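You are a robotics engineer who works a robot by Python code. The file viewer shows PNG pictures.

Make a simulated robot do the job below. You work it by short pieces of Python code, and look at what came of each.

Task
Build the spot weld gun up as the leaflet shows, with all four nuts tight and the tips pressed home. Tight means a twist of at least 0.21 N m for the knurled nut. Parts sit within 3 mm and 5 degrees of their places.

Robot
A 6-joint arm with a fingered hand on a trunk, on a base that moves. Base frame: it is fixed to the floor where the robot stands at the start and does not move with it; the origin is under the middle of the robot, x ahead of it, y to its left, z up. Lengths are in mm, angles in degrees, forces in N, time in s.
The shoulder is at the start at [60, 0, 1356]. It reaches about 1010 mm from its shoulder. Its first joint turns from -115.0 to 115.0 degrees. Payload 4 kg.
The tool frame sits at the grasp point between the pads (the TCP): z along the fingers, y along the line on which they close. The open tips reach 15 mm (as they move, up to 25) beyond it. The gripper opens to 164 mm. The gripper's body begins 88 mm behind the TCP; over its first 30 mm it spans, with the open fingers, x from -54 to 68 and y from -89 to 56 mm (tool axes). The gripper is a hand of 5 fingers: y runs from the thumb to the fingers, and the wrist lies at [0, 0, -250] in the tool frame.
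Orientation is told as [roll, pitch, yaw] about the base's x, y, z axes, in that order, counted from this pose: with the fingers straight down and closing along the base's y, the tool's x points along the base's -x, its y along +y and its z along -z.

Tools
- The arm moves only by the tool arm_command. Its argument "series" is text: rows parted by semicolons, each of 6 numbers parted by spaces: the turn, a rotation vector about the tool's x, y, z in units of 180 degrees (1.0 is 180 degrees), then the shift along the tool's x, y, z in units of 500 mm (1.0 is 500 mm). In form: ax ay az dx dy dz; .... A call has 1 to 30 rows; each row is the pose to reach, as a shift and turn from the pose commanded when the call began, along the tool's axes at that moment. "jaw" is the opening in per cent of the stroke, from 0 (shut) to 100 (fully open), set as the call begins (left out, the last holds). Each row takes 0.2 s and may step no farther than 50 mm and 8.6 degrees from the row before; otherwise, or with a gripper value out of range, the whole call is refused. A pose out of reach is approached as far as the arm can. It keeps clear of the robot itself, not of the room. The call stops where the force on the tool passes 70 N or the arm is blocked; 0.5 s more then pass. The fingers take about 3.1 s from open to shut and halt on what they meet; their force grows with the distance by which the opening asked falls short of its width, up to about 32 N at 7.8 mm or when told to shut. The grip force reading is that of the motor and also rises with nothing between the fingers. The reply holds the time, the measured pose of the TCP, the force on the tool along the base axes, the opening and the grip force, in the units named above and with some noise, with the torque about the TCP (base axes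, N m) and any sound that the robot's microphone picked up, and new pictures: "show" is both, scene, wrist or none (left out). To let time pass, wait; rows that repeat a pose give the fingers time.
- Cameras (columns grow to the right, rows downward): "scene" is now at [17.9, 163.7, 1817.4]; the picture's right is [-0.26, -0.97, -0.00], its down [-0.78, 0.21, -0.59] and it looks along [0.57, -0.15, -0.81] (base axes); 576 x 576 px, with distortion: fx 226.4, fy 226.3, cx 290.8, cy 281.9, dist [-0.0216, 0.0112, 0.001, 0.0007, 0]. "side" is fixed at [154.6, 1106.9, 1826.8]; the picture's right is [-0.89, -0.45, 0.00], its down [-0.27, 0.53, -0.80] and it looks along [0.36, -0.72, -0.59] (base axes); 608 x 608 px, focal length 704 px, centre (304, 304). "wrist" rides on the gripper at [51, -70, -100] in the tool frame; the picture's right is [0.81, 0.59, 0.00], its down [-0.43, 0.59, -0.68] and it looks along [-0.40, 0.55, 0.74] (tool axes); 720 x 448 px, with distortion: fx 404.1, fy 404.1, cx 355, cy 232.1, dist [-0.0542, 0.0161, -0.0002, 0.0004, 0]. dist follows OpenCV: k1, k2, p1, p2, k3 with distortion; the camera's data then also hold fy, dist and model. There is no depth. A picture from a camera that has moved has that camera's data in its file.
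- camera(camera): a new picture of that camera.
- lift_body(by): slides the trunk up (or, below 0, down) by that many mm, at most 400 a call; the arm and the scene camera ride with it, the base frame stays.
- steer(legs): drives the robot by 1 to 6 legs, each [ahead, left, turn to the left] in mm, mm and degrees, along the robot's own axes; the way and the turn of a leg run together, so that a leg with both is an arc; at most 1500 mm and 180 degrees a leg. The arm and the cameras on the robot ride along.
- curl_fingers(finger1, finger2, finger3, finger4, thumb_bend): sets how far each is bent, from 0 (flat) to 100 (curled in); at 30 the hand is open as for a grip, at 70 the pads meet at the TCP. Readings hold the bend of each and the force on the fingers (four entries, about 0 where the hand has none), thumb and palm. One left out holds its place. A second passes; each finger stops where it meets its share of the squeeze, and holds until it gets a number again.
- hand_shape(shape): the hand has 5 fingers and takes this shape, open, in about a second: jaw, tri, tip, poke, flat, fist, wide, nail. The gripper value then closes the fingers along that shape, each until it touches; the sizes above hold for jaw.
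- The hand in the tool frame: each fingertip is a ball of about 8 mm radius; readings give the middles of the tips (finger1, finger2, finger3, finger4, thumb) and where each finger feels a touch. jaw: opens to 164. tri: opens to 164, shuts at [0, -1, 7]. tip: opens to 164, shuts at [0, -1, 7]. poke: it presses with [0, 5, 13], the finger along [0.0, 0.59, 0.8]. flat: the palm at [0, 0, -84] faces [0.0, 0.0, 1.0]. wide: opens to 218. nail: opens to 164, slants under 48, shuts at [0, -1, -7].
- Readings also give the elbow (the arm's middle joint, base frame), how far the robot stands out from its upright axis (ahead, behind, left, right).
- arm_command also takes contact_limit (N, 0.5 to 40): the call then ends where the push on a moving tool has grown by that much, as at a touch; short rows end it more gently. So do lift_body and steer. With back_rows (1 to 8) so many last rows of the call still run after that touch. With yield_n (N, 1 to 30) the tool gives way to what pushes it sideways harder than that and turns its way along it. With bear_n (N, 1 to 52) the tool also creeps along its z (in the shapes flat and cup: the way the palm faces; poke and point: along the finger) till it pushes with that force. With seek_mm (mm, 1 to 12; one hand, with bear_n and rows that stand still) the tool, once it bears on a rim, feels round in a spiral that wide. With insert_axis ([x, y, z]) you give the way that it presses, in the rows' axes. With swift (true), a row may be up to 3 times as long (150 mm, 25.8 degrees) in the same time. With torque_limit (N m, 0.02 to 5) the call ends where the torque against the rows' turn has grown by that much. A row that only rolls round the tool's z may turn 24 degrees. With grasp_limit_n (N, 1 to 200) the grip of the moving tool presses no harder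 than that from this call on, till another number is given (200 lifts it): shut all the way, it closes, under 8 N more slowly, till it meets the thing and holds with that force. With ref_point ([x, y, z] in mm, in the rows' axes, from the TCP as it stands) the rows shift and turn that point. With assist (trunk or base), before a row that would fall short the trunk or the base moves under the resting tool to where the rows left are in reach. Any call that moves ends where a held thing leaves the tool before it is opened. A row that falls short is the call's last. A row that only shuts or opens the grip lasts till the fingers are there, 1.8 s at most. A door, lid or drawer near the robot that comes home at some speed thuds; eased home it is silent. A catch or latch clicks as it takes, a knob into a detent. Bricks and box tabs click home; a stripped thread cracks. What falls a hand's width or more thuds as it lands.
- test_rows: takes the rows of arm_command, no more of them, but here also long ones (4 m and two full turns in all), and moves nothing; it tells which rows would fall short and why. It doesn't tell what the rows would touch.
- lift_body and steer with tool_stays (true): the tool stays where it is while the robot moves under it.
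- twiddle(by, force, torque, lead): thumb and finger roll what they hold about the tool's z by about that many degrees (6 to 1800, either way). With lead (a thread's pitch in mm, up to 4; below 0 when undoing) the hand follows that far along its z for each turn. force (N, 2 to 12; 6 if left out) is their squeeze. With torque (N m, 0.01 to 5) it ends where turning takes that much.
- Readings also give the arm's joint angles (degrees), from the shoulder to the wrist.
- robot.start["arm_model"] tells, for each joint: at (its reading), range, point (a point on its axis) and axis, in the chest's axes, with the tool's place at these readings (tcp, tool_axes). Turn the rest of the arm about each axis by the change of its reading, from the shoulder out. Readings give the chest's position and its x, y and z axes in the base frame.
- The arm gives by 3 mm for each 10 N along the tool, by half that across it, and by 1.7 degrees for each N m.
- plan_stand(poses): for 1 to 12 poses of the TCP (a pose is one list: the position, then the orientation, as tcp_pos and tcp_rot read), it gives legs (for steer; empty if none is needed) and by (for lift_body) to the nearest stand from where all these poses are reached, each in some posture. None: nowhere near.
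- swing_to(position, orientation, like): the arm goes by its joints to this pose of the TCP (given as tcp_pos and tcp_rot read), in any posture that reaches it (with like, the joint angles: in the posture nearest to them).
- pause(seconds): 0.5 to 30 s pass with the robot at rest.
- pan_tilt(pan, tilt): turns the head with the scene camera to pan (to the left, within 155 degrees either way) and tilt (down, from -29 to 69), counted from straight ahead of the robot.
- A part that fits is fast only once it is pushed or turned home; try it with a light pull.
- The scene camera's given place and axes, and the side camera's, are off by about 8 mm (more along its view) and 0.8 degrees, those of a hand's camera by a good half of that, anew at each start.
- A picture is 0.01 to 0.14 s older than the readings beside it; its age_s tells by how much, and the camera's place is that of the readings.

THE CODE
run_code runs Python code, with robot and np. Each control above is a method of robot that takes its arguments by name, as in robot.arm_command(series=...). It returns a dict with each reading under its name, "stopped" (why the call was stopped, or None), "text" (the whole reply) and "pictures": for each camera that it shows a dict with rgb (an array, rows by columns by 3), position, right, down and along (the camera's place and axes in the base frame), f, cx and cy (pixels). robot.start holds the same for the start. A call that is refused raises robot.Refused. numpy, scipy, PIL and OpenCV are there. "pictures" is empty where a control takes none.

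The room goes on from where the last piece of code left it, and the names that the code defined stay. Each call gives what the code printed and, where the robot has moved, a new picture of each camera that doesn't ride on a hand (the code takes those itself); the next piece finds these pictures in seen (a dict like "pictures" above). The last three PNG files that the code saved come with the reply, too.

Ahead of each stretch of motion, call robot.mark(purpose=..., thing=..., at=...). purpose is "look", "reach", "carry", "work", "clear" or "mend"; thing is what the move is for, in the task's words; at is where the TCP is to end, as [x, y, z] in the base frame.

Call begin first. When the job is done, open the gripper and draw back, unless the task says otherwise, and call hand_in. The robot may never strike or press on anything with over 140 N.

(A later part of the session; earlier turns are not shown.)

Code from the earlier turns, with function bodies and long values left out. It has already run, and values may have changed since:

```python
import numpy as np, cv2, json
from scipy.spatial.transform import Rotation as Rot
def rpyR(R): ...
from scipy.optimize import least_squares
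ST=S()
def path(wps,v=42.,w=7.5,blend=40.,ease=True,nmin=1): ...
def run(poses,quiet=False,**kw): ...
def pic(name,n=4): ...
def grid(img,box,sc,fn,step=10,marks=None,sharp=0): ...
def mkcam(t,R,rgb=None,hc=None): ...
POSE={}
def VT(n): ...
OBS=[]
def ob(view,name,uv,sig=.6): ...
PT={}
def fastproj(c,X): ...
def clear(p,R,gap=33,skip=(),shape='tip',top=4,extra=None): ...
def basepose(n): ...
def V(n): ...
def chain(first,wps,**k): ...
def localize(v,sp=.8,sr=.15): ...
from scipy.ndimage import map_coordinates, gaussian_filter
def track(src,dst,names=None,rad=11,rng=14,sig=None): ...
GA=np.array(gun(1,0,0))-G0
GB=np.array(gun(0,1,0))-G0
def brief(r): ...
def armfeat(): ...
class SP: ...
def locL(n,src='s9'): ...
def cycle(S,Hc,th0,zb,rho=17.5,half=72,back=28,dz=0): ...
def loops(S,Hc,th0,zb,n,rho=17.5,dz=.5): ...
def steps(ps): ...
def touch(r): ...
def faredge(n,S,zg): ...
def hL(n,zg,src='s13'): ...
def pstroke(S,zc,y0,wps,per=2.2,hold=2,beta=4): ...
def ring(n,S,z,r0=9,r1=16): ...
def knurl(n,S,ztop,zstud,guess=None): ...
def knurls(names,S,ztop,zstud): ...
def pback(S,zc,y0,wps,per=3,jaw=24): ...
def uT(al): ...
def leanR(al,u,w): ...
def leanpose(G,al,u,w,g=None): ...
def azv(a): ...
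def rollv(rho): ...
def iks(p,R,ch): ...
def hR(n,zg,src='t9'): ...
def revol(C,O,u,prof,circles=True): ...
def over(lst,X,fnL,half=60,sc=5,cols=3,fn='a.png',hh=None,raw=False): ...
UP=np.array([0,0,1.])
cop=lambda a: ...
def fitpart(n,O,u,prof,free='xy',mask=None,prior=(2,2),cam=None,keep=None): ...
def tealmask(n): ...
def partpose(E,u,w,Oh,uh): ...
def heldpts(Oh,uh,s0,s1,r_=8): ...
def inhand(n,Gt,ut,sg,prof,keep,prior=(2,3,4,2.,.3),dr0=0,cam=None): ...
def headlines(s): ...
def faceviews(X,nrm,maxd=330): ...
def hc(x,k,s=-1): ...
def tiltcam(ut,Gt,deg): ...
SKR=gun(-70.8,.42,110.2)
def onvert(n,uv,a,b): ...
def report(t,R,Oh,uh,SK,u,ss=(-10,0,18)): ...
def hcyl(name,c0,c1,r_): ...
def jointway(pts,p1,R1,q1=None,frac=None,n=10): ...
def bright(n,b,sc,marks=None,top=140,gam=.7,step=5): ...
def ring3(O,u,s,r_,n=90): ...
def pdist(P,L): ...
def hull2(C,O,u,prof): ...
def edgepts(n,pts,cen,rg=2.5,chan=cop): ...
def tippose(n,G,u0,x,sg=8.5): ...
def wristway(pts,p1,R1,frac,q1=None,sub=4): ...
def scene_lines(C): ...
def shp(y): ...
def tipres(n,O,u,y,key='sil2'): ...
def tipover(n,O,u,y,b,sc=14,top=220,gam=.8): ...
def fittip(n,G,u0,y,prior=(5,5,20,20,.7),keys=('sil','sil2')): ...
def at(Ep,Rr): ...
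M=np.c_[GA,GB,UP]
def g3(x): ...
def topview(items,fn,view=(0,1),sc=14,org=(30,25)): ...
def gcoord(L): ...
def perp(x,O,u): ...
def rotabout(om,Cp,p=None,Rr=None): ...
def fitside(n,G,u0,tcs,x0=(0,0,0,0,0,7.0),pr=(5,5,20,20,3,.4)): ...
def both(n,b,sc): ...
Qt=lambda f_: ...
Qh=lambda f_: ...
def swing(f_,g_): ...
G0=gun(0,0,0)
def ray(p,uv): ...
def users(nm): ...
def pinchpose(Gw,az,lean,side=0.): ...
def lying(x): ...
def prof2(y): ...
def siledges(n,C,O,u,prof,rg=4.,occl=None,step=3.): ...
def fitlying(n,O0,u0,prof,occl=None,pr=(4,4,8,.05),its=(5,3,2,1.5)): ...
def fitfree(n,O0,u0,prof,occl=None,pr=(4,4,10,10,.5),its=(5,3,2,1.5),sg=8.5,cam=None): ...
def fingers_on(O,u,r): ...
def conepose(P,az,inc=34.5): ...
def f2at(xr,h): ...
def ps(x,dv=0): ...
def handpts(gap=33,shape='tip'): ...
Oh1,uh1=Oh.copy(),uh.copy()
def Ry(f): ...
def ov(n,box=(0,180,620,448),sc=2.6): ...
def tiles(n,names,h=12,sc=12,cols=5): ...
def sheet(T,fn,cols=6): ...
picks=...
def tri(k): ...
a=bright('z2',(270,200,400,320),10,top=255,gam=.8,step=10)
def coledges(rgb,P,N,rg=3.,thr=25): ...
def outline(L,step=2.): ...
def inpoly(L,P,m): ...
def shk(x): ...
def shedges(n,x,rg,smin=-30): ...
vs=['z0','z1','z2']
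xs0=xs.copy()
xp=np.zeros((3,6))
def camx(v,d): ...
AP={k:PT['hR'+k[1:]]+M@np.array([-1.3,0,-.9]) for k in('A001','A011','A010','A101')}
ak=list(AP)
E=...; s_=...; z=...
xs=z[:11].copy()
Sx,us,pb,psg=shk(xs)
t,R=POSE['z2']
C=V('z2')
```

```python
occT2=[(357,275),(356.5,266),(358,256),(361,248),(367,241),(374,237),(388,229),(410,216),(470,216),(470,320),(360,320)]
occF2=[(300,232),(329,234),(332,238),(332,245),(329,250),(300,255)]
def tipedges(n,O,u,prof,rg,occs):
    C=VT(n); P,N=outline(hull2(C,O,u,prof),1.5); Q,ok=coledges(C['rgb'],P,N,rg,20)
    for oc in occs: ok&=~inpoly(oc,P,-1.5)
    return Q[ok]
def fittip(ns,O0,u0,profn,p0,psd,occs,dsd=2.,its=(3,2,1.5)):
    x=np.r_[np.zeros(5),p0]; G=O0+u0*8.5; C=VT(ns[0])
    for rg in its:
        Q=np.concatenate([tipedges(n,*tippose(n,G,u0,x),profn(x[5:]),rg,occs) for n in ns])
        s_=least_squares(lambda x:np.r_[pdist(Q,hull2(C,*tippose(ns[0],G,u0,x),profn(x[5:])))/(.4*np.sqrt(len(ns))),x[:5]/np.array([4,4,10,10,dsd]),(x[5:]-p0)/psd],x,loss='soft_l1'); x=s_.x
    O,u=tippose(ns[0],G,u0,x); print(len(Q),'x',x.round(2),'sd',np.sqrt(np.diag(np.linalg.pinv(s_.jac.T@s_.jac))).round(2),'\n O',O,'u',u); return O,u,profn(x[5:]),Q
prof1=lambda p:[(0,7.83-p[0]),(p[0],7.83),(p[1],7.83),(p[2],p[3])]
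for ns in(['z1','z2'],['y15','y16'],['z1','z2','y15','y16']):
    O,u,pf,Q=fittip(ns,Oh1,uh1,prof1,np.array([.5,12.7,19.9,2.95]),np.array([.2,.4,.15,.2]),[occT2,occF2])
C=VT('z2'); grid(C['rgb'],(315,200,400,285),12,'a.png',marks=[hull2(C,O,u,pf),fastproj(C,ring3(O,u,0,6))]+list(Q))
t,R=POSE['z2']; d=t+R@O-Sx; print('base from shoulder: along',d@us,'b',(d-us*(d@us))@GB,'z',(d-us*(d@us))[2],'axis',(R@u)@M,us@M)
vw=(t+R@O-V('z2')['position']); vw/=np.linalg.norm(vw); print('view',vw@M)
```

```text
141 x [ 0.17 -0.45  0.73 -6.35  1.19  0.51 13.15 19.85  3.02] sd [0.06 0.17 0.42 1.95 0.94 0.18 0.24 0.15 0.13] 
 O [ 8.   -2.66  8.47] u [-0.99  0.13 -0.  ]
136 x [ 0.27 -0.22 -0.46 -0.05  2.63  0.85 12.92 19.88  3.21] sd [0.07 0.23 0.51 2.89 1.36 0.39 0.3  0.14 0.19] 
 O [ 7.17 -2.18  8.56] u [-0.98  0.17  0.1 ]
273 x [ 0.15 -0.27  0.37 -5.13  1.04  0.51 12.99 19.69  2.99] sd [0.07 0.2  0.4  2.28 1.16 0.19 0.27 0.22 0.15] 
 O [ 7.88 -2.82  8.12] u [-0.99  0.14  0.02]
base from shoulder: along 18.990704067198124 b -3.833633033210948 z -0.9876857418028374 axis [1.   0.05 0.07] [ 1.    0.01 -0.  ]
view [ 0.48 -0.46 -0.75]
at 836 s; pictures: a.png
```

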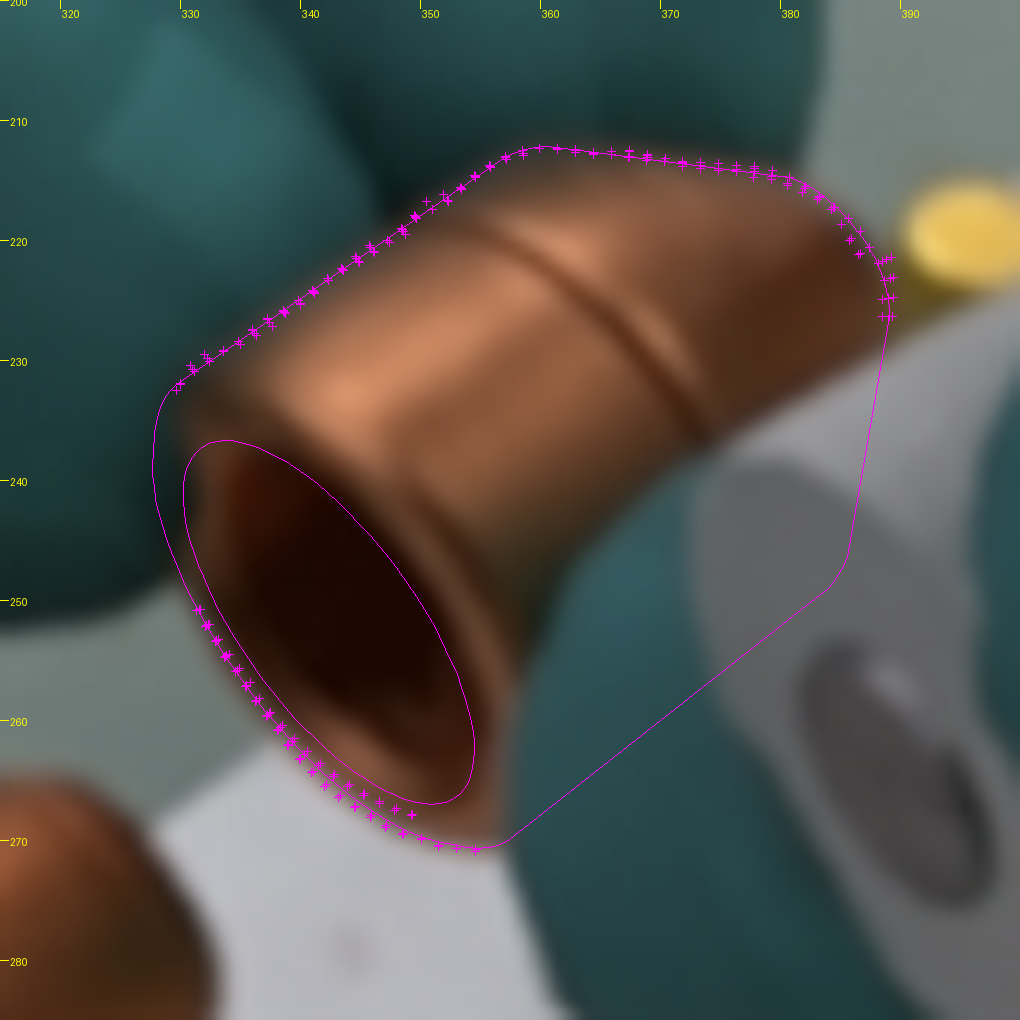

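```python
Oh1=np.array([8.1,-3.05,7.85]); uh1=np.array([-.99,.142,.025]); uh1/=np.linalg.norm(uh1); PF1=pf
SXR,UR,LSP=Sx.copy(),us.copy(),xs[5]
def aim(n,s,Oh,uh,Sx,us,db=0,dz=0,w=UP):
    "commanded pose that takes the held part's base to s along the spigot's axis, from the pose measured in picture n"
    t,R=POSE[n]; p1,R1=partpose(Sx+us*s+GB*db+UP*dz,us,w,Oh,uh); return ST.p+(p1-t),R1@R.T@ST.R
p1,R1=aim('z2',LSP+2.2,Oh1,uh1,SXR,UR); print(p1-ST.p,rpyR(R1))
pt,Rt=partpose(SXR+UR*(LSP+2.2),UR,UP,Oh1,uh1); print(clear(pt,Rt,14,('shankR',),'tipf',3))
robot.mark(purpose='carry',thing='pointed tip',at=[float(v) for v in p1])
r=run(path([(p1,R1)],v=4,w=2),quiet=True); brief(r)
pic('z3',8); track('z2','z3'); localize('z3')
C=V('z3'); t,R=POSE['z3']
grid(C['rgb'],(270,200,400,320),9,'a.png',marks=[hull2(C,SXR,UR,pb),hull2(C,SXR,UR,psg),hull2(C,t+R@Oh1,R@uh1,PF1)])
d=t+R@Oh1-SXR; print('along',d@UR,'b',(d-UR*(d@UR))@GB,'z',(d-UR*(d@UR))[2])
```

```text
[ 2.77 -8.47  0.19] [ 0.19 -1.59 78.25]
[(11.9, 'aRhead', 'f1'), (21.6, 'shankL', 'f3'), (22.8, 'aLhead', 'f4')]
t 837.3 | stop None | pos [612.9, 44.7, 1041.2] rot [0.3, -1.3, 78.3] j6 -149.1 | F [0.2, 0.3, -0.1] T [0.0, 0.0, 0.04] | gap 98.9 bend [7.0, 69.0, 68.0, 19.0, 66.0] ff [0.0, 8.7, 10.0, 0.0, 15.5, 0.0] | 
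lost nutLtop 0.51
lost fitBluetop 0.61
z3 corr [-0.36  0.35  1.14  0.1   0.   -0.11] res {'nutRtop': [-0.1, -0.1], 'topBL': [0.2, 0.1], 'plBL': [-0.0, -0.1]}
  pose [ 612.97   45.3  1042.24] [ 0.32 -1.33 78.21]
along 9.495420164651145 b -0.5972500169808835 z 1.1058327014575176
at 837 s; pictures: scene, side, a.png
```

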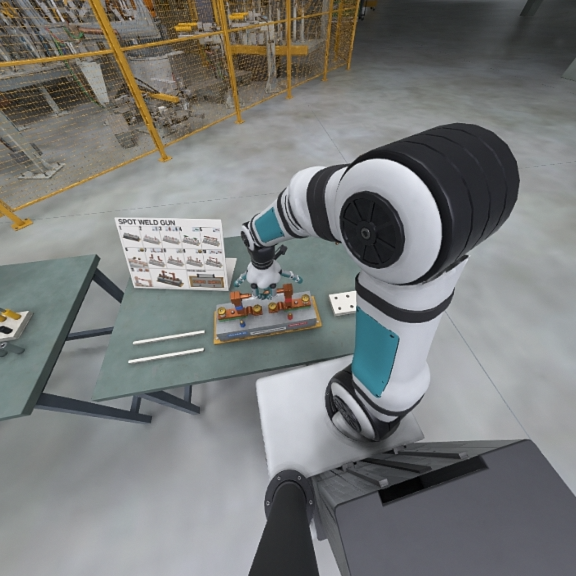

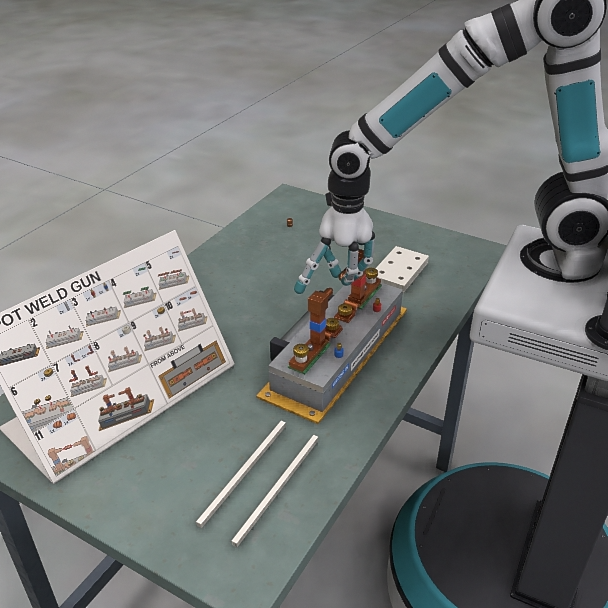

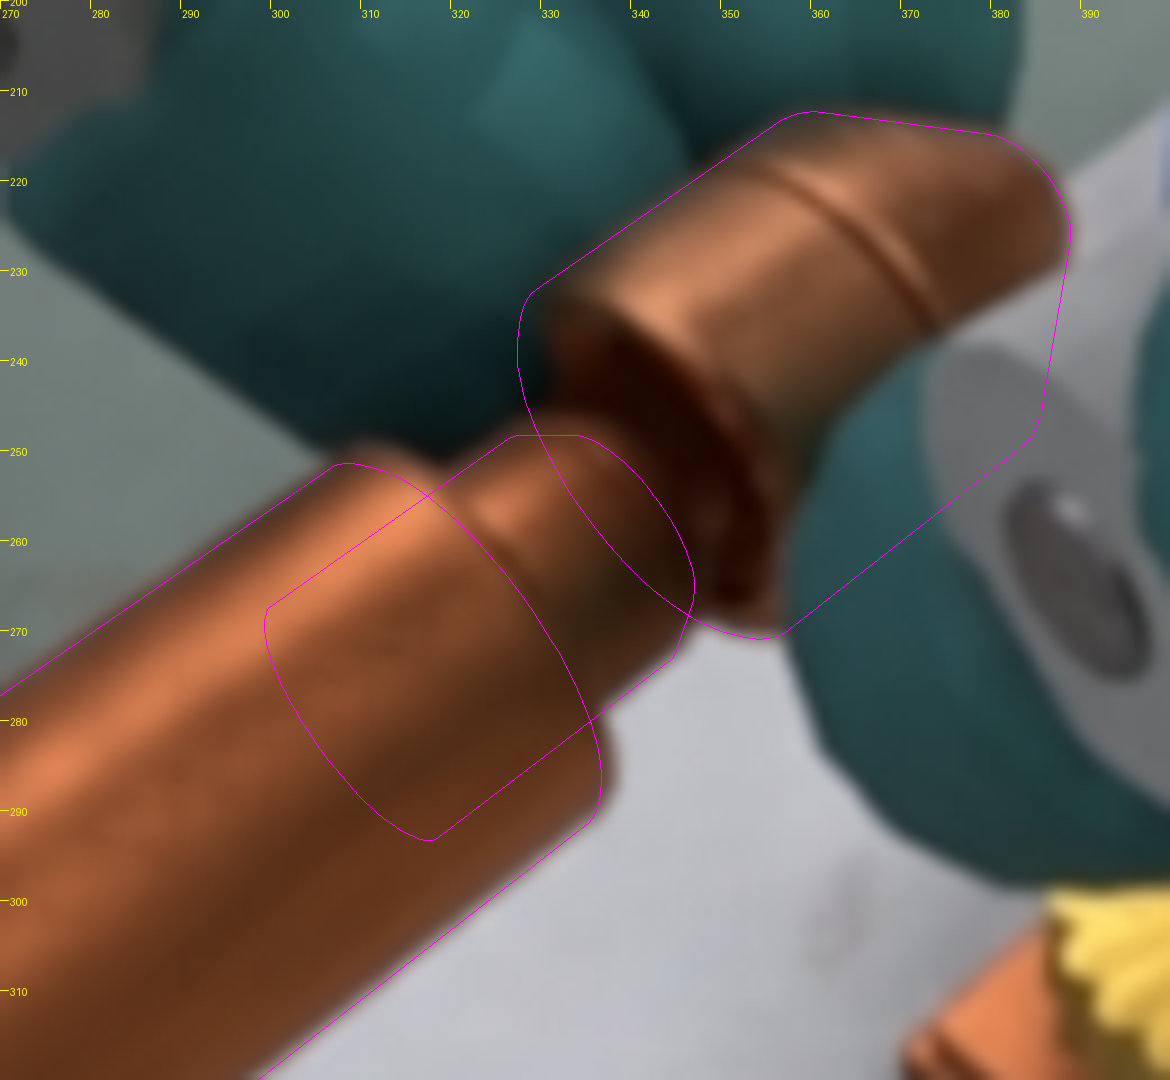

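```python
for k,X in zip(ak,z[29:].reshape(-1,3)):
    PT[k]=X.copy()
    for v in vs:
        if k in picks[v] and not any(o[0]==v and o[1]==k for o in OBS): ob(v,k,picks[v][k],.35)
XSR=xs.copy()
def locsh(n,Sx,us,pb,rg=(4,2.5,2),smin=-32,smax=-3,psg=None):
    os_=[o for o in OBS if o[0]==n and o[1] in PT]; X=np.array([PT[o[1]] for o in os_]); U=np.array([o[2] for o in os_]); d=np.zeros(6)
    for g in rg:
        C=V(n); P,N=outline(hull2(C,Sx,us,pb)); e=fastproj(C,np.array([Sx+us*smin,Sx+us*smax])); dv=e[1]-e[0]; f_=(P-e[0])@dv/(dv@dv)
        Q,ok=coledges(C['rgb'],P,N,g); Q=Q[ok&(f_>0)&(f_<1)]
        s_=least_squares(lambda d:np.r_[pdist(Q,hull2(camx(n,d),Sx,us,pb))/.5,((fastproj(camx(n,d),X)-U)/.35).ravel(),d[:3]/.8,d[3:]/.12],d,loss='soft_l1'); d=s_.x
        t0,R0=basepose(n); POSE[n]=(t0+d[:3],Rot.from_rotvec(np.radians(d[3:])).as_matrix()@R0)
    print(n,len(Q),'corr',d.round(2),'sd',np.sqrt(np.diag(np.linalg.pinv(s_.jac.T@s_.jac)))[:3].round(2),{o[1]:e.round(1).tolist() for o,e in zip(os_,fastproj(V(n),X)-U)}); return POSE[n]
def offs(n,Oh,uh,Sx,us):
    t,R=POSE[n]; d=t+R@Oh-Sx; e=d-us*(d@us); w=R@uh-us; print('  along %.2f b %.2f z %.2f | axis b %.1f z %.1f deg'%(d@us,e@GB,e[2],np.degrees(w@GB),np.degrees(w[2])))
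POSE.pop('z3'); track('z2','z3'); locsh('z3',SXR,UR,pb); offs('z3',Oh1,uh1,SXR,UR)
locsh('z2',SXR,UR,pb); offs('z2',Oh1,uh1,SXR,UR)
C=V('z3'); t,R=POSE['z3']
grid(C['rgb'],(270,200,400,320),9,'a.png',marks=[hull2(C,SXR,UR,pb),hull2(C,SXR,UR,psg),hull2(C,t+R@Oh1,R@uh1,PF1)])
```

```text
lost nutLtop 0.51
lost fitBluetop 0.61
lost A010 0.87
z3 98 corr [-0.86  0.14  0.15  0.32 -0.05 -0.21] sd [0.11 0.07 0.17] {'nutRtop': [0.2, -0.2], 'topBL': [0.4, 0.0], 'plBL': [-0.2, 0.0], 'A001': [-0.5, -0.2], 'A011': [0.0, -0.0]}
  along 9.28 b -1.09 z 0.09 | axis b -0.2 z 0.3 deg
z2 106 corr [0.02 0.08 0.06 0.03 0.03 0.  ] sd [0.09 0.05 0.14] {'nutRtop': [0.2, 0.1], 'nutLtop': [-0.2, 0.3], 'fitBluetop': [-0.0, -0.6], 'topBL': [0.4, -0.0], 'plBL': [-0.2, 0.1], 'A001': [-0.1, -0.3], 'A011': [0.1, 0.3], 'A010': [-0.0, -0.0]}
  along 18.70 b -3.64 z -0.72 | axis b 2.0 z 4.1 deg
at 837 s; pictures: a.png
```

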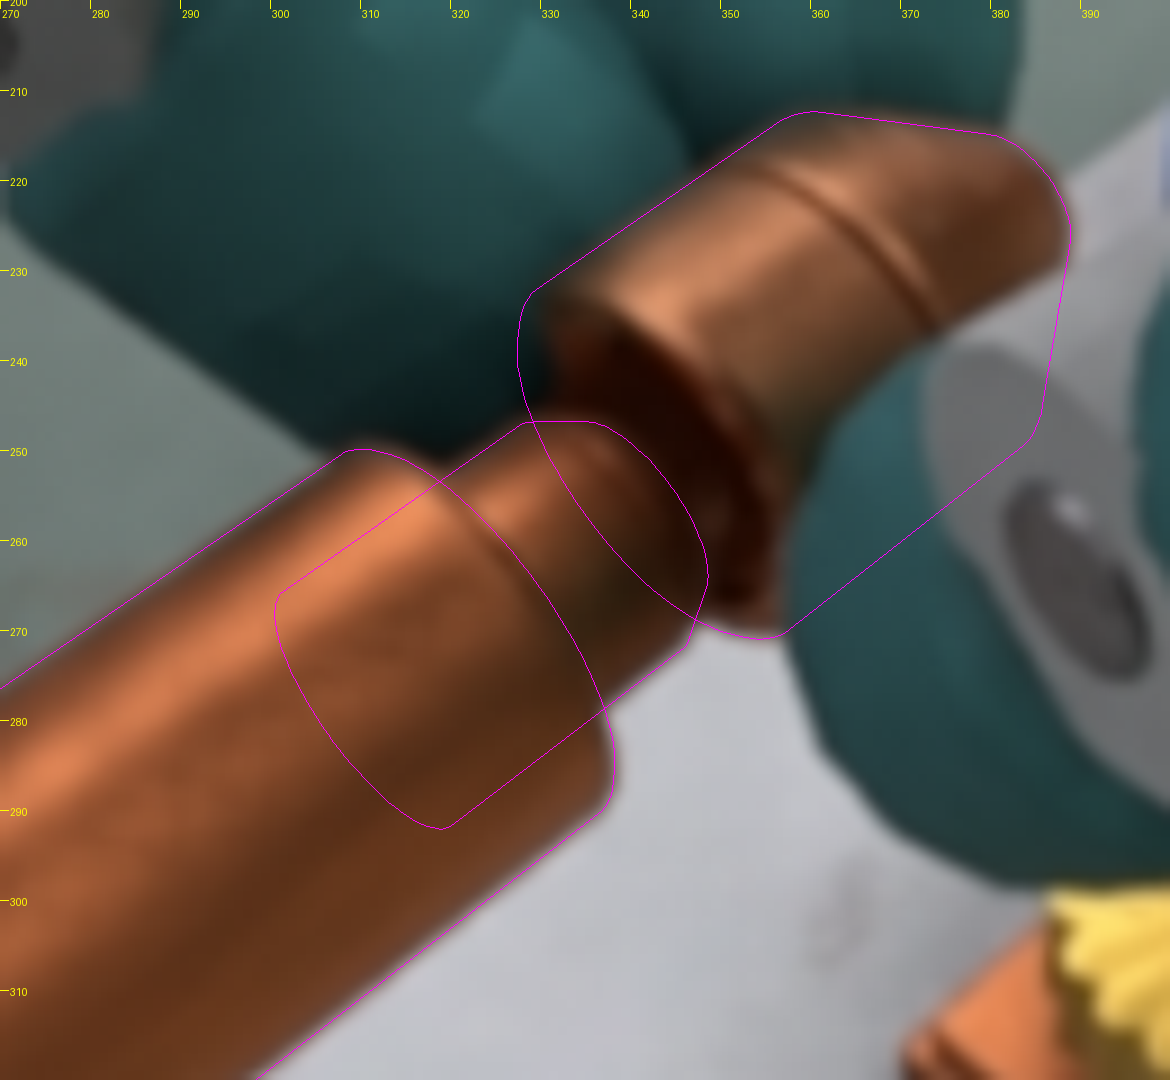

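```python
pa,Ra=aim('z3',LSP+.8,Oh1,uh1,SXR,UR,db=.15); pe,_=aim('z3',-.5,Oh1,uh1,SXR,UR,db=.1)
robot.mark(purpose='work',thing='pointed tip',at=[float(v) for v in pe])
ps_=chain([(pa,ST.R),(pa,ST.R)],[(pe,ST.R)],v=.9,ease=False)
r=run(ps_,quiet=True,contact_limit=5); brief(r); print(touch(r),r['fingertips'])
pic('z4',8); track('z3','z4'); locsh('z4',SXR,UR,pb); 
O,u,pf,Q=fittip(['z4'],Oh1,uh1,prof1,np.array([.5,13.1,19.85,3.]),np.array([.05,.05,.05,.05]),[occT2,[(300,232),(329,234),(360,262),(356,280),(300,280)]],dsd=.5)
offs('z4',Oh1,uh1,SXR,UR); offs('z4',O,u,SXR,UR)
C=V('z4'); t,R=POSE['z4']
grid(C['rgb'],(270,200,400,320),9,'a.png',marks=[hull2(C,SXR,UR,pb),hull2(C,t+R@Oh1,R@uh1,PF1)])
```

```text
t 839.8 | stop stopped in row 10: the force on the tool changed by as much as was asked; the commanded pose now lies on the row's line, as far along as the tool got | pos [615.6, 40.1, 1040.3] rot [0.3, -1.3, 78.3] j6 -149.9 | F [-2.5, 1.0, -0.5] T [0.03, -0.01, -0.03] | gap 99.1 bend [7.0, 69.0, 67.0, 19.0, 66.0] ff [0.0, 9.6, 10.3, 0.0, 14.2, 0.1] | 
[-, [4.1, 6.6, 4.4], [-5.0, 8.0, 5.9], -, [-1.4, -9.2, 6.3]] [[110.6, -36.3, -9.4], [4.8, 12.8, 5.9], [-9.1, 9.9, 6.3], [-98.7, -32.2, 0.8], [0.1, -13.2, 5.4]]
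lost A001 0.74
z4 93 corr [-1.05  0.59 -0.21  0.05  0.07 -0.08] sd [0.13 0.09 0.19] {'nutRtop': [-0.0, -0.4], 'topBL': [0.5, -0.0], 'plBL': [-0.5, -0.0], 'A011': [-0.2, -0.1]}
48 x [ 0.5   0.58 -2.75 -4.92  0.1   0.5  13.1  19.85  3.02] sd [0.04 0.12 0.51 2.65 0.51 0.05 0.05 0.05 0.05] 
 O [ 7.66 -1.92  7.87] u [-1.    0.06 -0.02]
  along 5.01 b 0.62 z -0.60 | axis b -0.3 z 0.1 deg
  along 5.60 b -0.44 z -0.60 | axis b 4.6 z 2.8 deg
at 840 s; pictures: scene, side, a.png
```

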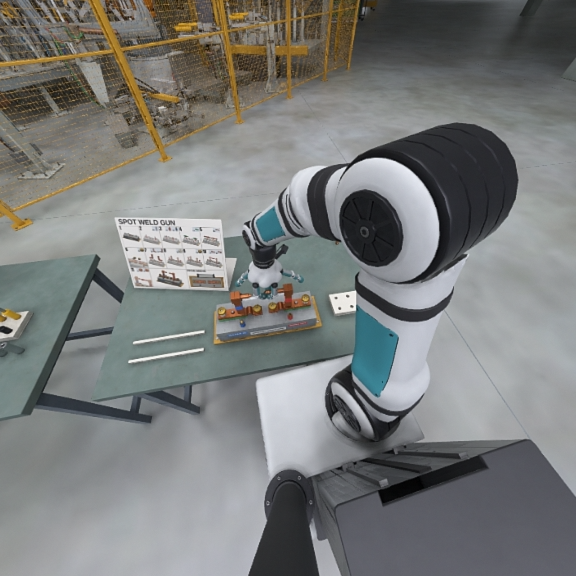

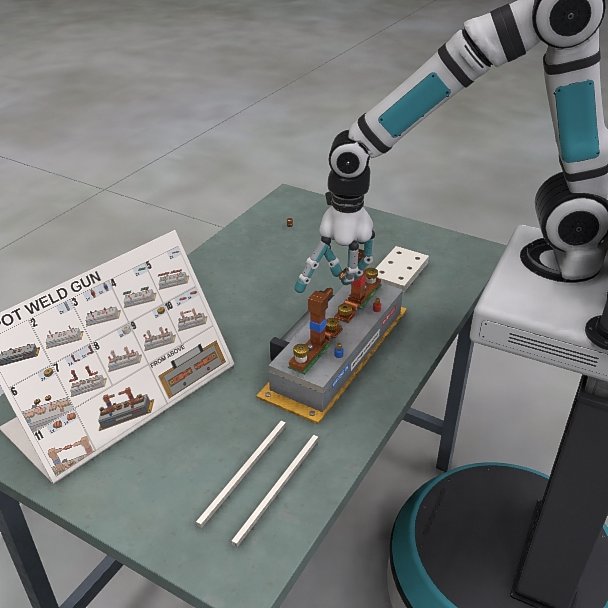

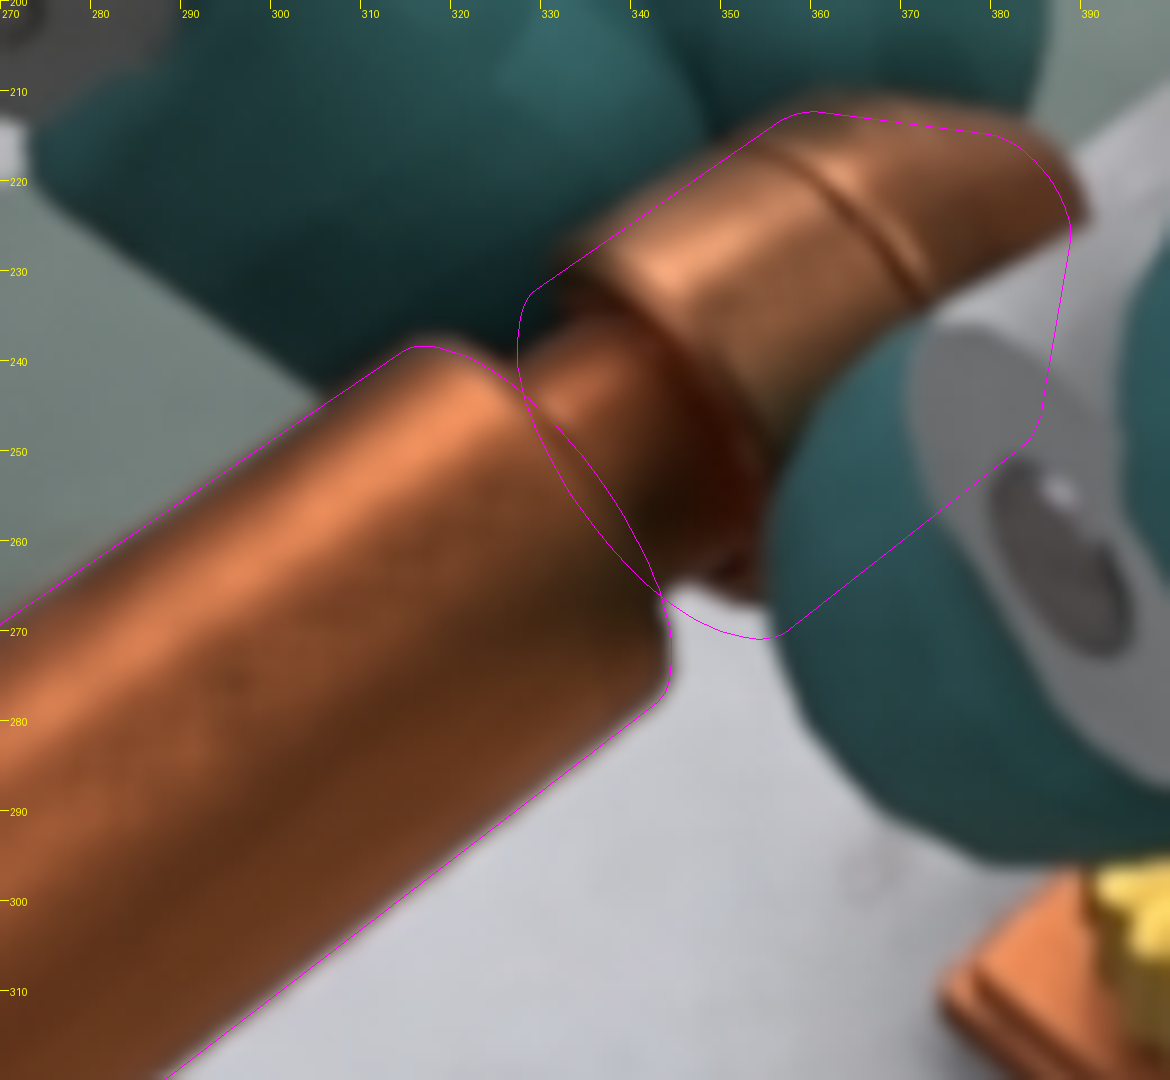

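```python
print('cmd-actual',(ST.p-POSE['z4'][0])@M)
pa=ST.p-GB*1.0+UP*.1; pe=pa-UR*7
robot.mark(purpose='work',thing='pointed tip',at=[float(v) for v in pe])
ps_=chain([(pa,ST.R),(pa,ST.R)],[(pe,ST.R)],v=.7,ease=False)
r=run(ps_,quiet=True,contact_limit=7); brief(r); print(touch(r),r['fingertips'])
def look(n,prev,Oh,uh,prof=prof1,p0=np.array([.5,13.1,19.85,3.]),Sx=None,us=None,pbx=None):
    Sx=SXR if Sx is None else Sx; us=UR if us is None else us; pbx=pb if pbx is None else pbx
    pic(n,8); track(prev,n); locsh(n,Sx,us,pbx)
    O,u,pf,Q=fittip([n],Oh,uh,prof,p0,np.full(len(p0),.05),[occT2,[(300,232),(329,228),(360,262),(356,280),(300,280)]],dsd=.5,its=(5,3,2,1.5))
    offs(n,Oh1,uh1,Sx,us); offs(n,O,u,Sx,us); C=V(n); t,R=POSE[n]; print('cmd-actual',(ST.p-t)@M)
    grid(np.clip((C['rgb']/255.)**.75*255,0,255).astype(np.uint8),(280,190,410,310),9,'a.png',marks=[hull2(C,Sx,us,pbx),hull2(C,t+R@O,R@u,pf)]); return O,u
O,u=look('z5','z4',O,u)
```

```text
cmd-actual [-0.54  1.76 -0.24]
t 842.4 | stop stopped in row 11: the force on the tool changed by as much as was asked; the commanded pose now lies on the row's line, as far along as the tool got | pos [612.6, 38.4, 1041.0] rot [0.3, -1.4, 78.3] j6 -150.2 | F [-0.2, 1.3, -0.1] T [0.02, -0.02, -0.02] | gap 99.1 bend [7.0, 69.0, 67.0, 19.0, 66.0] ff [0.1, 9.5, 9.7, 0.0, 15.3, 0.0] | 
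[-, [3.3, 6.6, 4.6], [-5.3, 6.4, 6.4], -, [-1.2, -8.9, 5.8]] [[110.6, -36.3, -9.4], [4.3, 10.8, 4.9], [-9.8, 11.9, 5.5], [-98.7, -32.2, 0.8], [0.1, -13.2, 5.4]]
z5 93 corr [ 0.18  0.05 -0.02 -0.02  0.08 -0.11] sd [0.13 0.09 0.19] {'nutRtop': [-0.3, -0.2], 'topBL': [0.6, -0.0], 'plBL': [-0.2, 0.0], 'A011': [-0.0, -0.1]}
46 x [-0.63  0.94  0.36  1.69  0.04  0.5  13.1  19.85  3.01] sd [0.04 0.12 0.46 2.38 0.49 0.05 0.05 0.05 0.05] 
 O [ 6.72 -2.75  7.74] u [-1.    0.08 -0.  ]
  along 2.54 b 0.26 z -0.07 | axis b -0.3 z 0.1 deg
  along 3.94 b 0.15 z 0.08 | axis b 3.4 z 1.6 deg
cmd-actual [ 0.06 -0.75 -0.08]
at 842 s; pictures: scene, side, a.png
```

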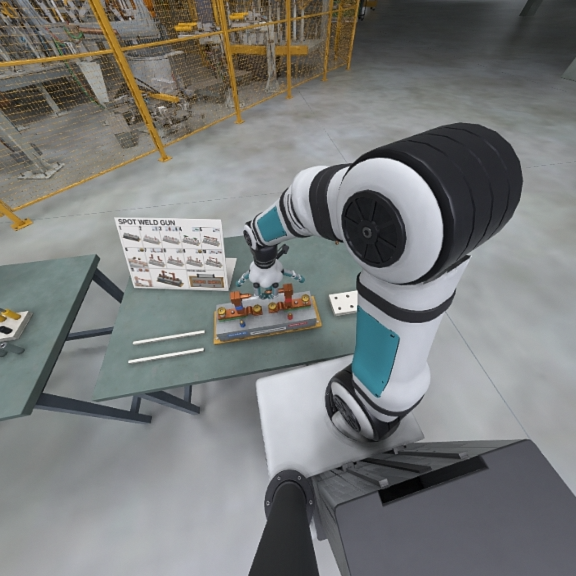

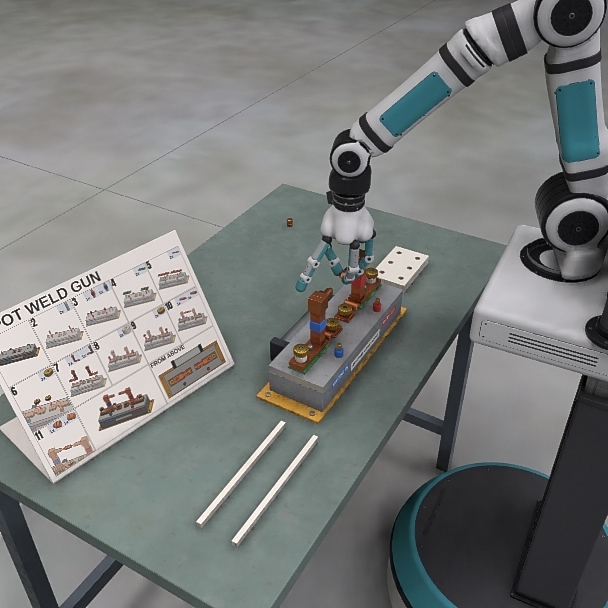

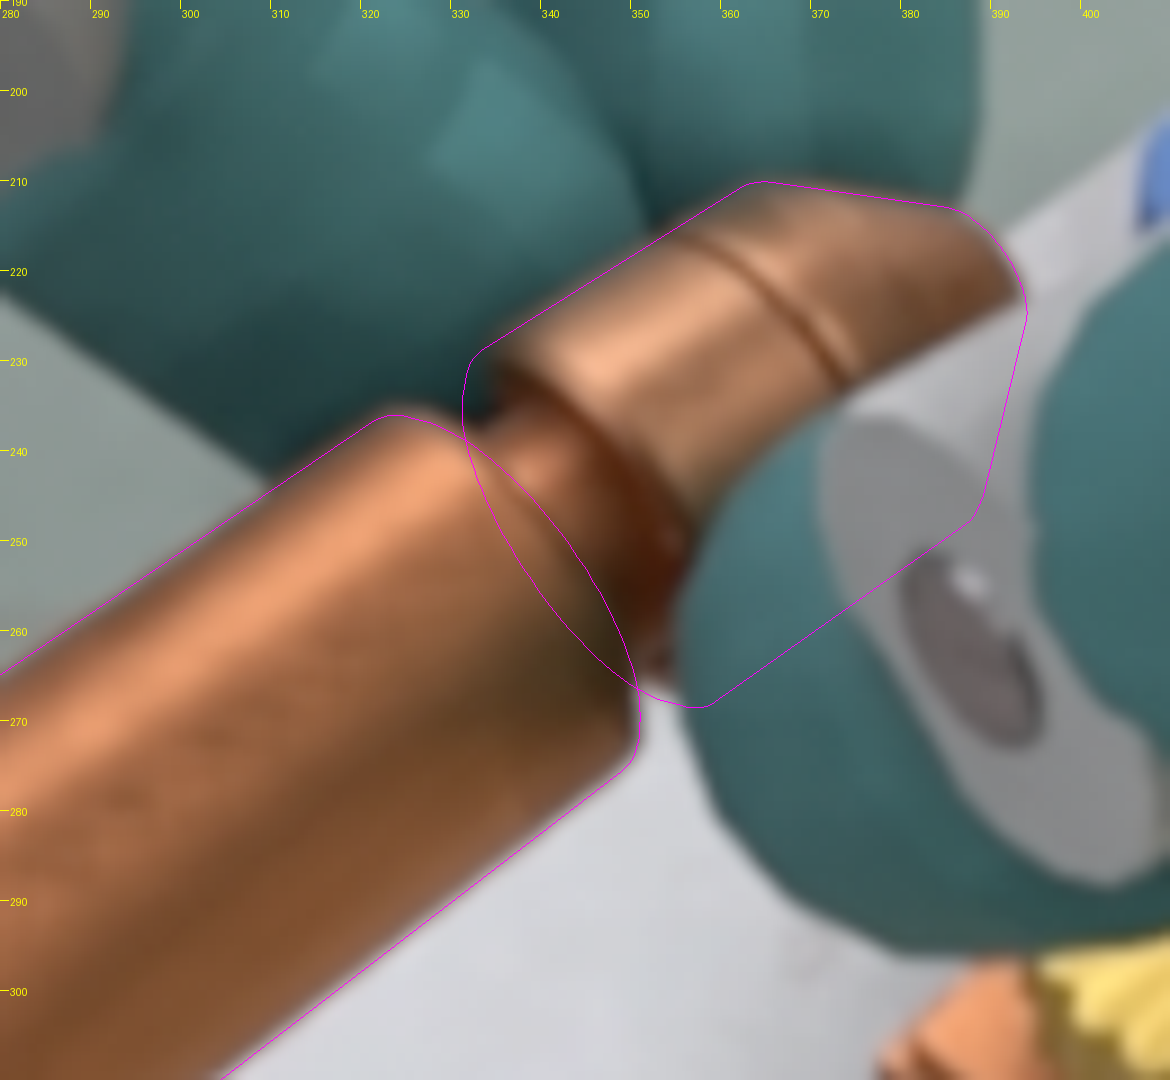

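```python
t,R=POSE['z5']; Cw=ST.p+ST.R@O
uw=R@u; Qr=Rot.from_rotvec(np.cross(uw,UR)*1.1).as_matrix(); print(np.degrees(np.linalg.norm(np.cross(uw,UR)))*1.1)
pa=Cw+Qr@(ST.p-Cw)+GB*.3; Ra=Qr@ST.R; pe=pa-UR*9
print(clear(pe,Ra,14,('shankR',),'tipf',3))
robot.mark(purpose='work',thing='pointed tip',at=[float(v) for v in pa-UR*4])
ps_=chain(path([(pa,Ra)],w=2,ease=False),[(pe,Ra)],v=.7,ease=False)
r=run(ps_,quiet=True,contact_limit=14); brief(r); print(touch(r),r['fingertips'])
O,u=look('z6','z5',O,u)
```

```text
4.109325088775114
[(16.0, 'aLhead', 'f4'), (18.4, 'aRhead', 'f2'), (22.3, 'shankL', 'f4')]
t 845.9 | stop None | pos [612.4, 32.1, 1040.7] rot [0.1, 0.0, 82.0] j6 -152.9 | F [-0.9, 10.7, 2.2] T [0.1, 0.01, 0.02] | gap 99.1 bend [7.0, 70.0, 67.0, 19.0, 66.0] ff [0.0, 8.8, 12.0, 0.0, 15.0, 0.0] | snap
[-, [0.9, 5.6, 4.7], [-8.3, 5.7, 6.1], -, [-0.5, -9.5, 5.1]] [[110.6, -36.3, -9.4], [1.8, 10.1, 5.3], [-12.5, 9.8, 5.9], [-98.7, -32.2, 0.8], [0.1, -13.2, 5.4]]
z6 90 corr [ 0.71  0.97  0.14 -0.05  0.03 -0.07] sd [0.14 0.1  0.21] {'nutRtop': [-0.3, -0.2], 'topBL': [0.5, 0.1], 'plBL': [-0.2, 0.1], 'A011': [-0.1, -0.3]}
46 x [-0.11  1.72 -4.26  3.06  0.29  0.52 13.08 19.85  3.01] sd [0.05 0.1  0.48 1.85 0.6  0.05 0.05 0.05 0.05] 
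 O [ 5.01 -2.66  6.7 ] u [-1.    0.04  0.08]
  along -2.94 b 0.47 z -0.30 | axis b -4.1 z -1.4 deg
  along 0.18 b 0.30 z 0.85 | axis b 1.5 z -4.7 deg
cmd-actual [-3.41 -0.58  0.16]
at 846 s; pictures: scene, side, a.png
```

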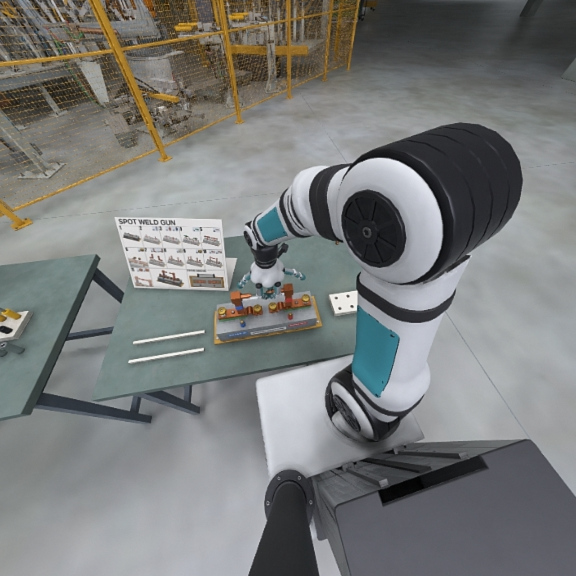

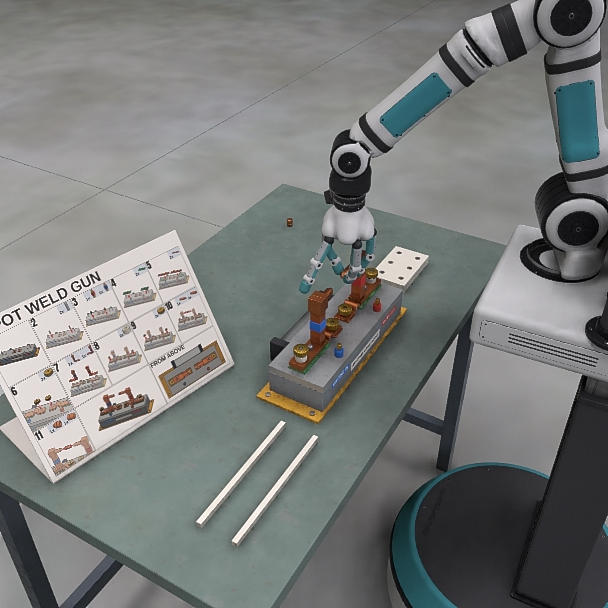

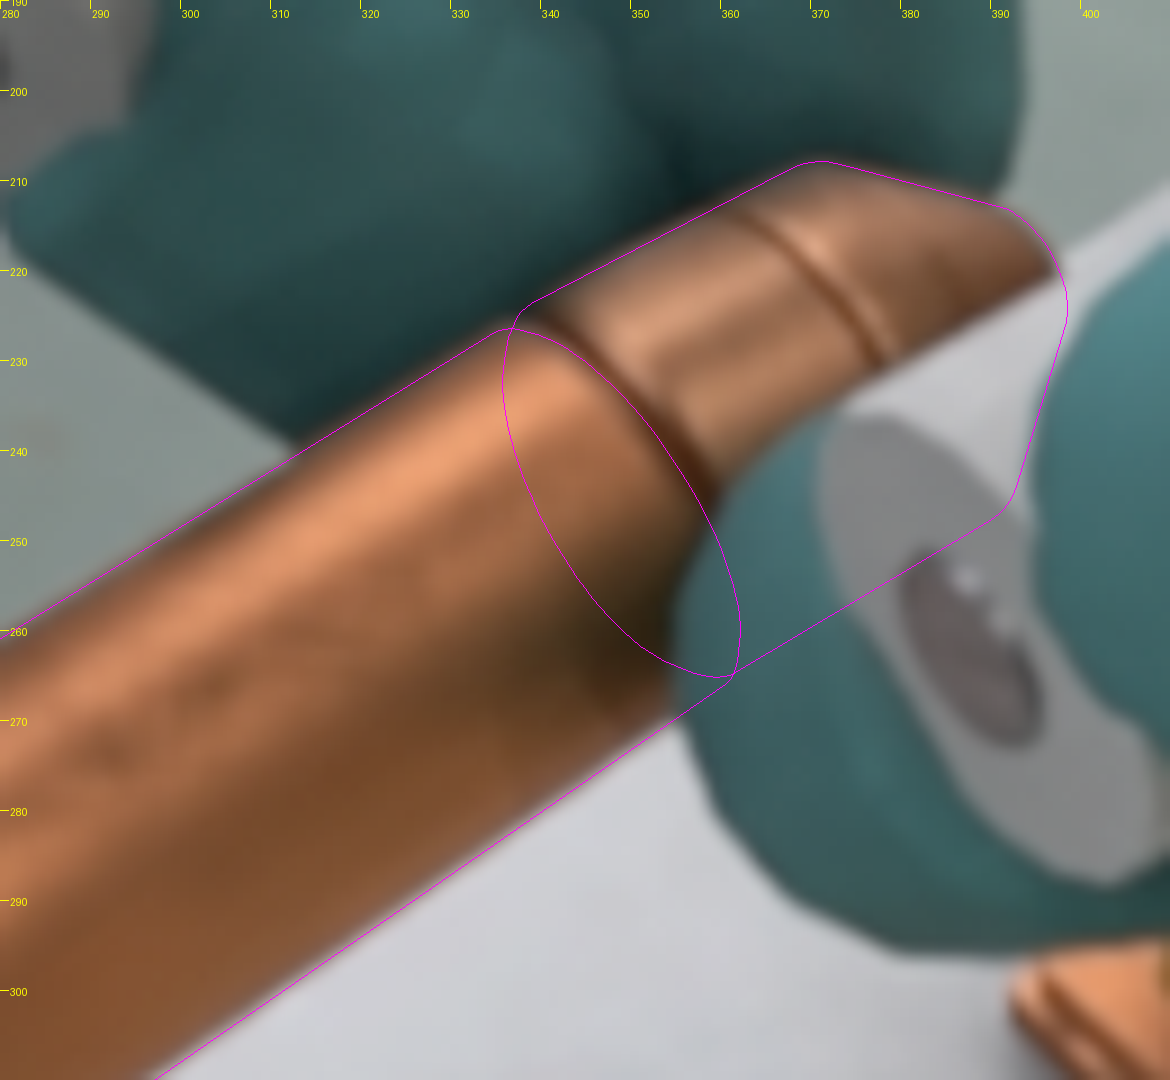

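```python
pe=ST.p+UR*8.6
robot.mark(purpose='work',thing='pointed tip',at=[float(v) for v in pe])
r=run(path([(pe,ST.R)],v=1.6,ease=False)+[(pe,ST.R)]*2,quiet=True); brief(r); print(touch(r),r['fingertips'])
O,u=look('z7','z6',np.array([8,-3,7.6]),np.array([-.997,.07,.02]))
```

```text
t 847.5 | stop None | pos [613.0, 36.2, 1040.9] rot [0.2, 0.4, 82.0] j6 -151.3 | F [0.48, -6.06, 0.36] T [-0.03, 0.0, -0.02] | gap 99.1 bend [7.0, 69.0, 68.0, 19.0, 66.0] ff [0.0, 10.1, 9.1, 0.0, 17.9, 0.1] | 
[-, [4.1, 6.0, 5.1], [-4.8, 7.1, 5.0], -, [0.0, -8.7, 6.2]] [[110.6, -36.3, -9.4], [5.5, 9.8, 5.2], [-7.7, 11.5, 6.2], [-98.7, -32.2, 0.8], [0.1, -13.2, 5.4]]
z7 90 corr [ 0.15  0.98  0.05 -0.    0.05 -0.13] sd [0.13 0.1  0.2 ] {'nutRtop': [-0.3, -0.5], 'topBL': [0.4, 0.1], 'plBL': [-0.2, 0.0], 'A011': [-0.1, -0.3]}
47 x [ 0.13 -0.2   5.06  2.74 -0.01  0.5  13.11 19.84  3.01] sd [0.04 0.11 0.39 1.86 0.49 0.05 0.05 0.05 0.05] 
 O [ 8.1  -3.7   7.65] u [-0.99  0.17  0.01]
  along 0.35 b -0.25 z -0.08 | axis b -4.0 z -1.7 deg
  along 0.31 b 0.41 z 0.11 | axis b -5.6 z -0.9 deg
cmd-actual [ 1.85  0.15 -0.04]
at 848 s; pictures: scene, side, a.png
```

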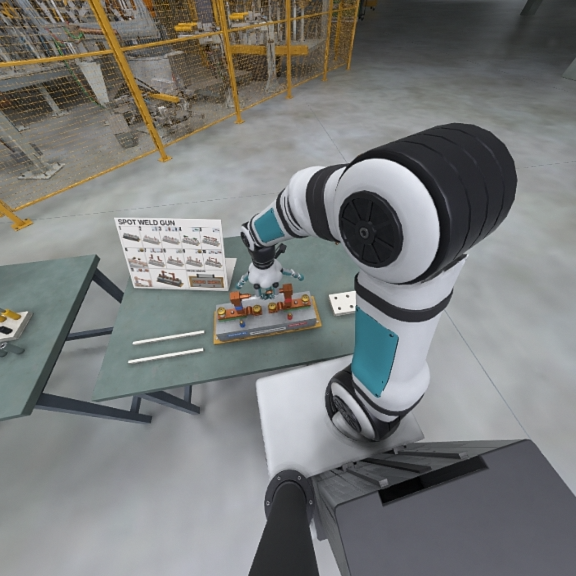

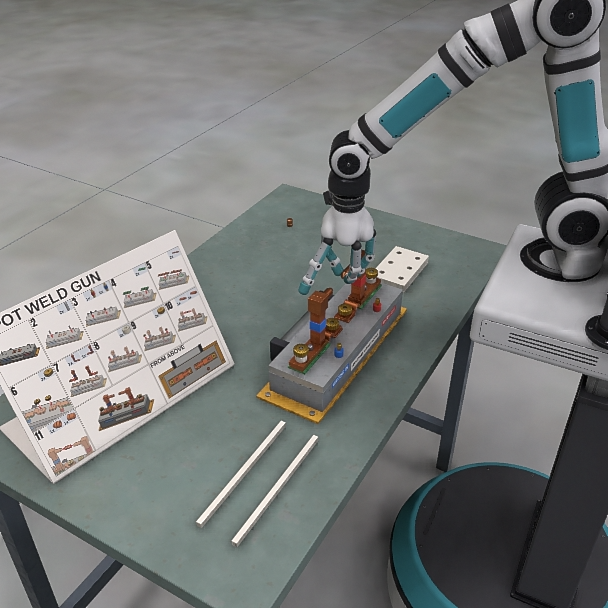

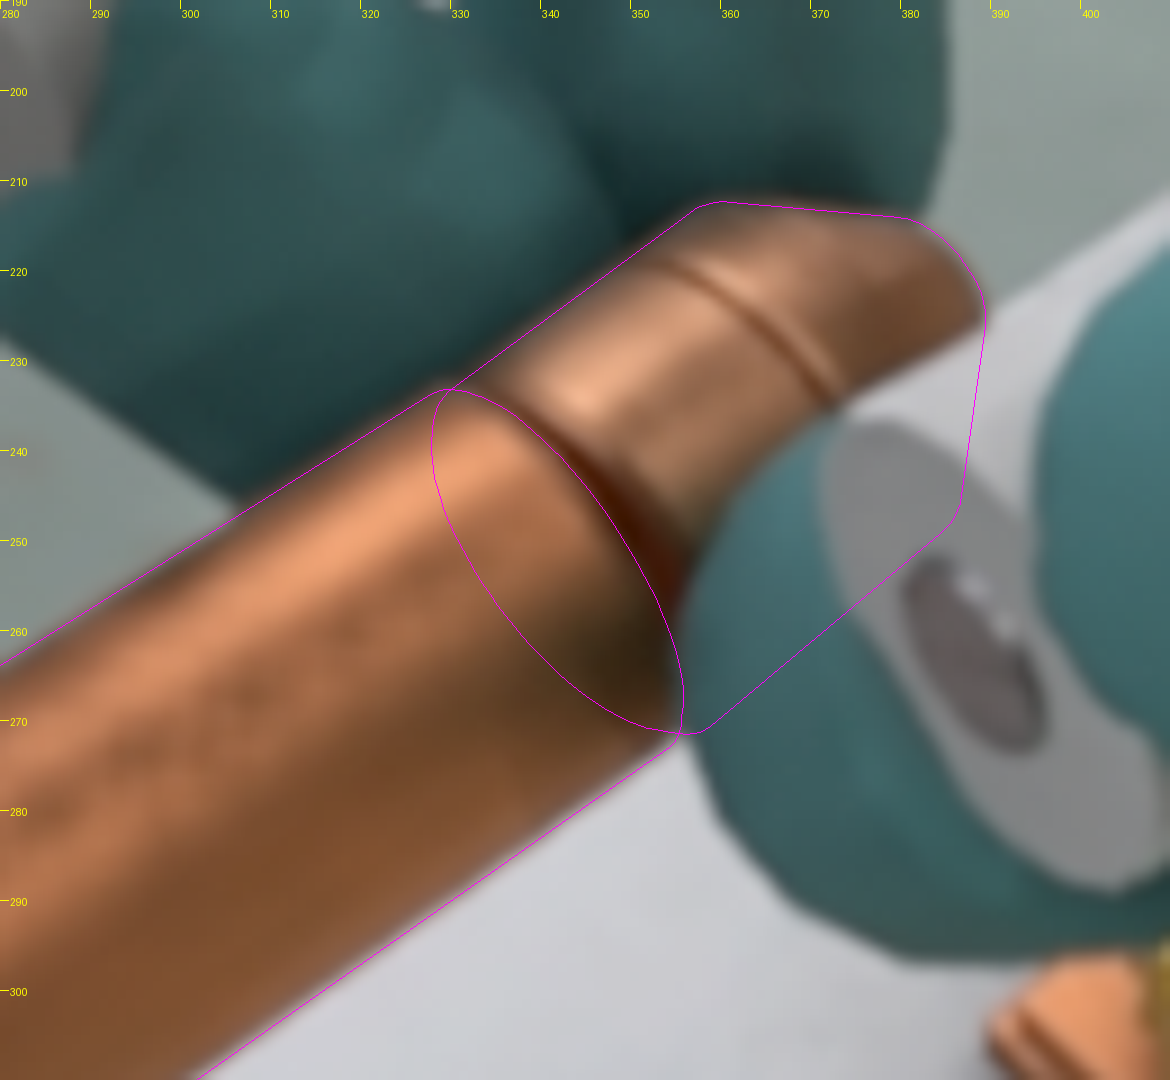

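```python
t,R=POSE['z7']; Cw=ST.p+ST.R@O
Qr=Rot.from_rotvec(UP*np.radians(-1.5)).as_matrix()
pe=Cw+Qr@(ST.p-Cw)-UR*3.6; Re=Qr@ST.R
robot.mark(purpose='clear',thing='pointed tip',at=[float(v) for v in pe])
r=run(path([(pe,Re)],v=2,ease=False),quiet=True); brief(r)
r=run([(ST.p,ST.R)],quiet=True,jaw=19); brief(r); print(touch(r),r['fingertips'])
occT2s=occT2; occT2=[(372,295),(374,275),(382,262),(400,250),(470,216),(470,320),(360,320)]
O,u=look('z8','z7',np.array([6.7,-3,7.6]),np.array([-.995,.09,.0]))
occT2=occT2s
grid(V('z8')['rgb'],(280,190,410,310),9,'b.png')
```

```text
t 848.8 | stop None | pos [612.2, 35.5, 1041.4] rot [0.2, 0.5, 80.7] j6 -150.4 | F [0.5, 4.8, 1.6] T [0.02, 0.01, 0.01] | gap 99.1 bend [7.0, 69.0, 68.0, 19.0, 66.0] ff [0.0, 9.1, 11.3, 0.0, 16.0, 0.0] | 
t 850.4 | stop None | pos [613.3, 33.2, 1040.1] rot [0.3, 0.6, 80.7] j6 -150.4 | F [0.0, 1.28, 0.66] T [0.0, 0.03, 0.0] | gap 31.7 bend [0.0, 62.0, 62.0, 9.0, 62.0] ff [0.0, 0.1, 0.1, 0.0, 0.0, 0.0] | 
 [[112.6, -35.7, -11.3], [12.5, 19.5, 7.2], [-14.2, 18.8, 7.5], [-107.5, -35.5, -5.8], [-0.5, -23.5, 7.7]]
z8 92 corr [-0.43  0.43 -0.25 -0.01  0.04 -0.16] sd [0.13 0.1  0.2 ] {'nutRtop': [-0.4, -0.2], 'topBL': [0.4, -0.1], 'plBL': [-0.2, 0.1], 'A011': [-0.1, -0.3]}
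87 x [ 0.73  1.19  0.74  3.92 -0.49  0.49 13.11 19.84  3.  ] sd [0.02 0.07 0.24 1.22 0.32 0.05 0.05 0.05 0.05] 
 O [ 5.79 -3.21  5.98] u [-0.99  0.14  0.05]
  along -2.21 b -0.02 z -1.28 | axis b -2.6 z -1.8 deg
  along 0.09 b 0.37 z 0.57 | axis b -2.4 z -3.3 deg
cmd-actual [ 0.82 -0.08  1.18]
at 850 s; pictures: scene, side, a.png, b.png
```

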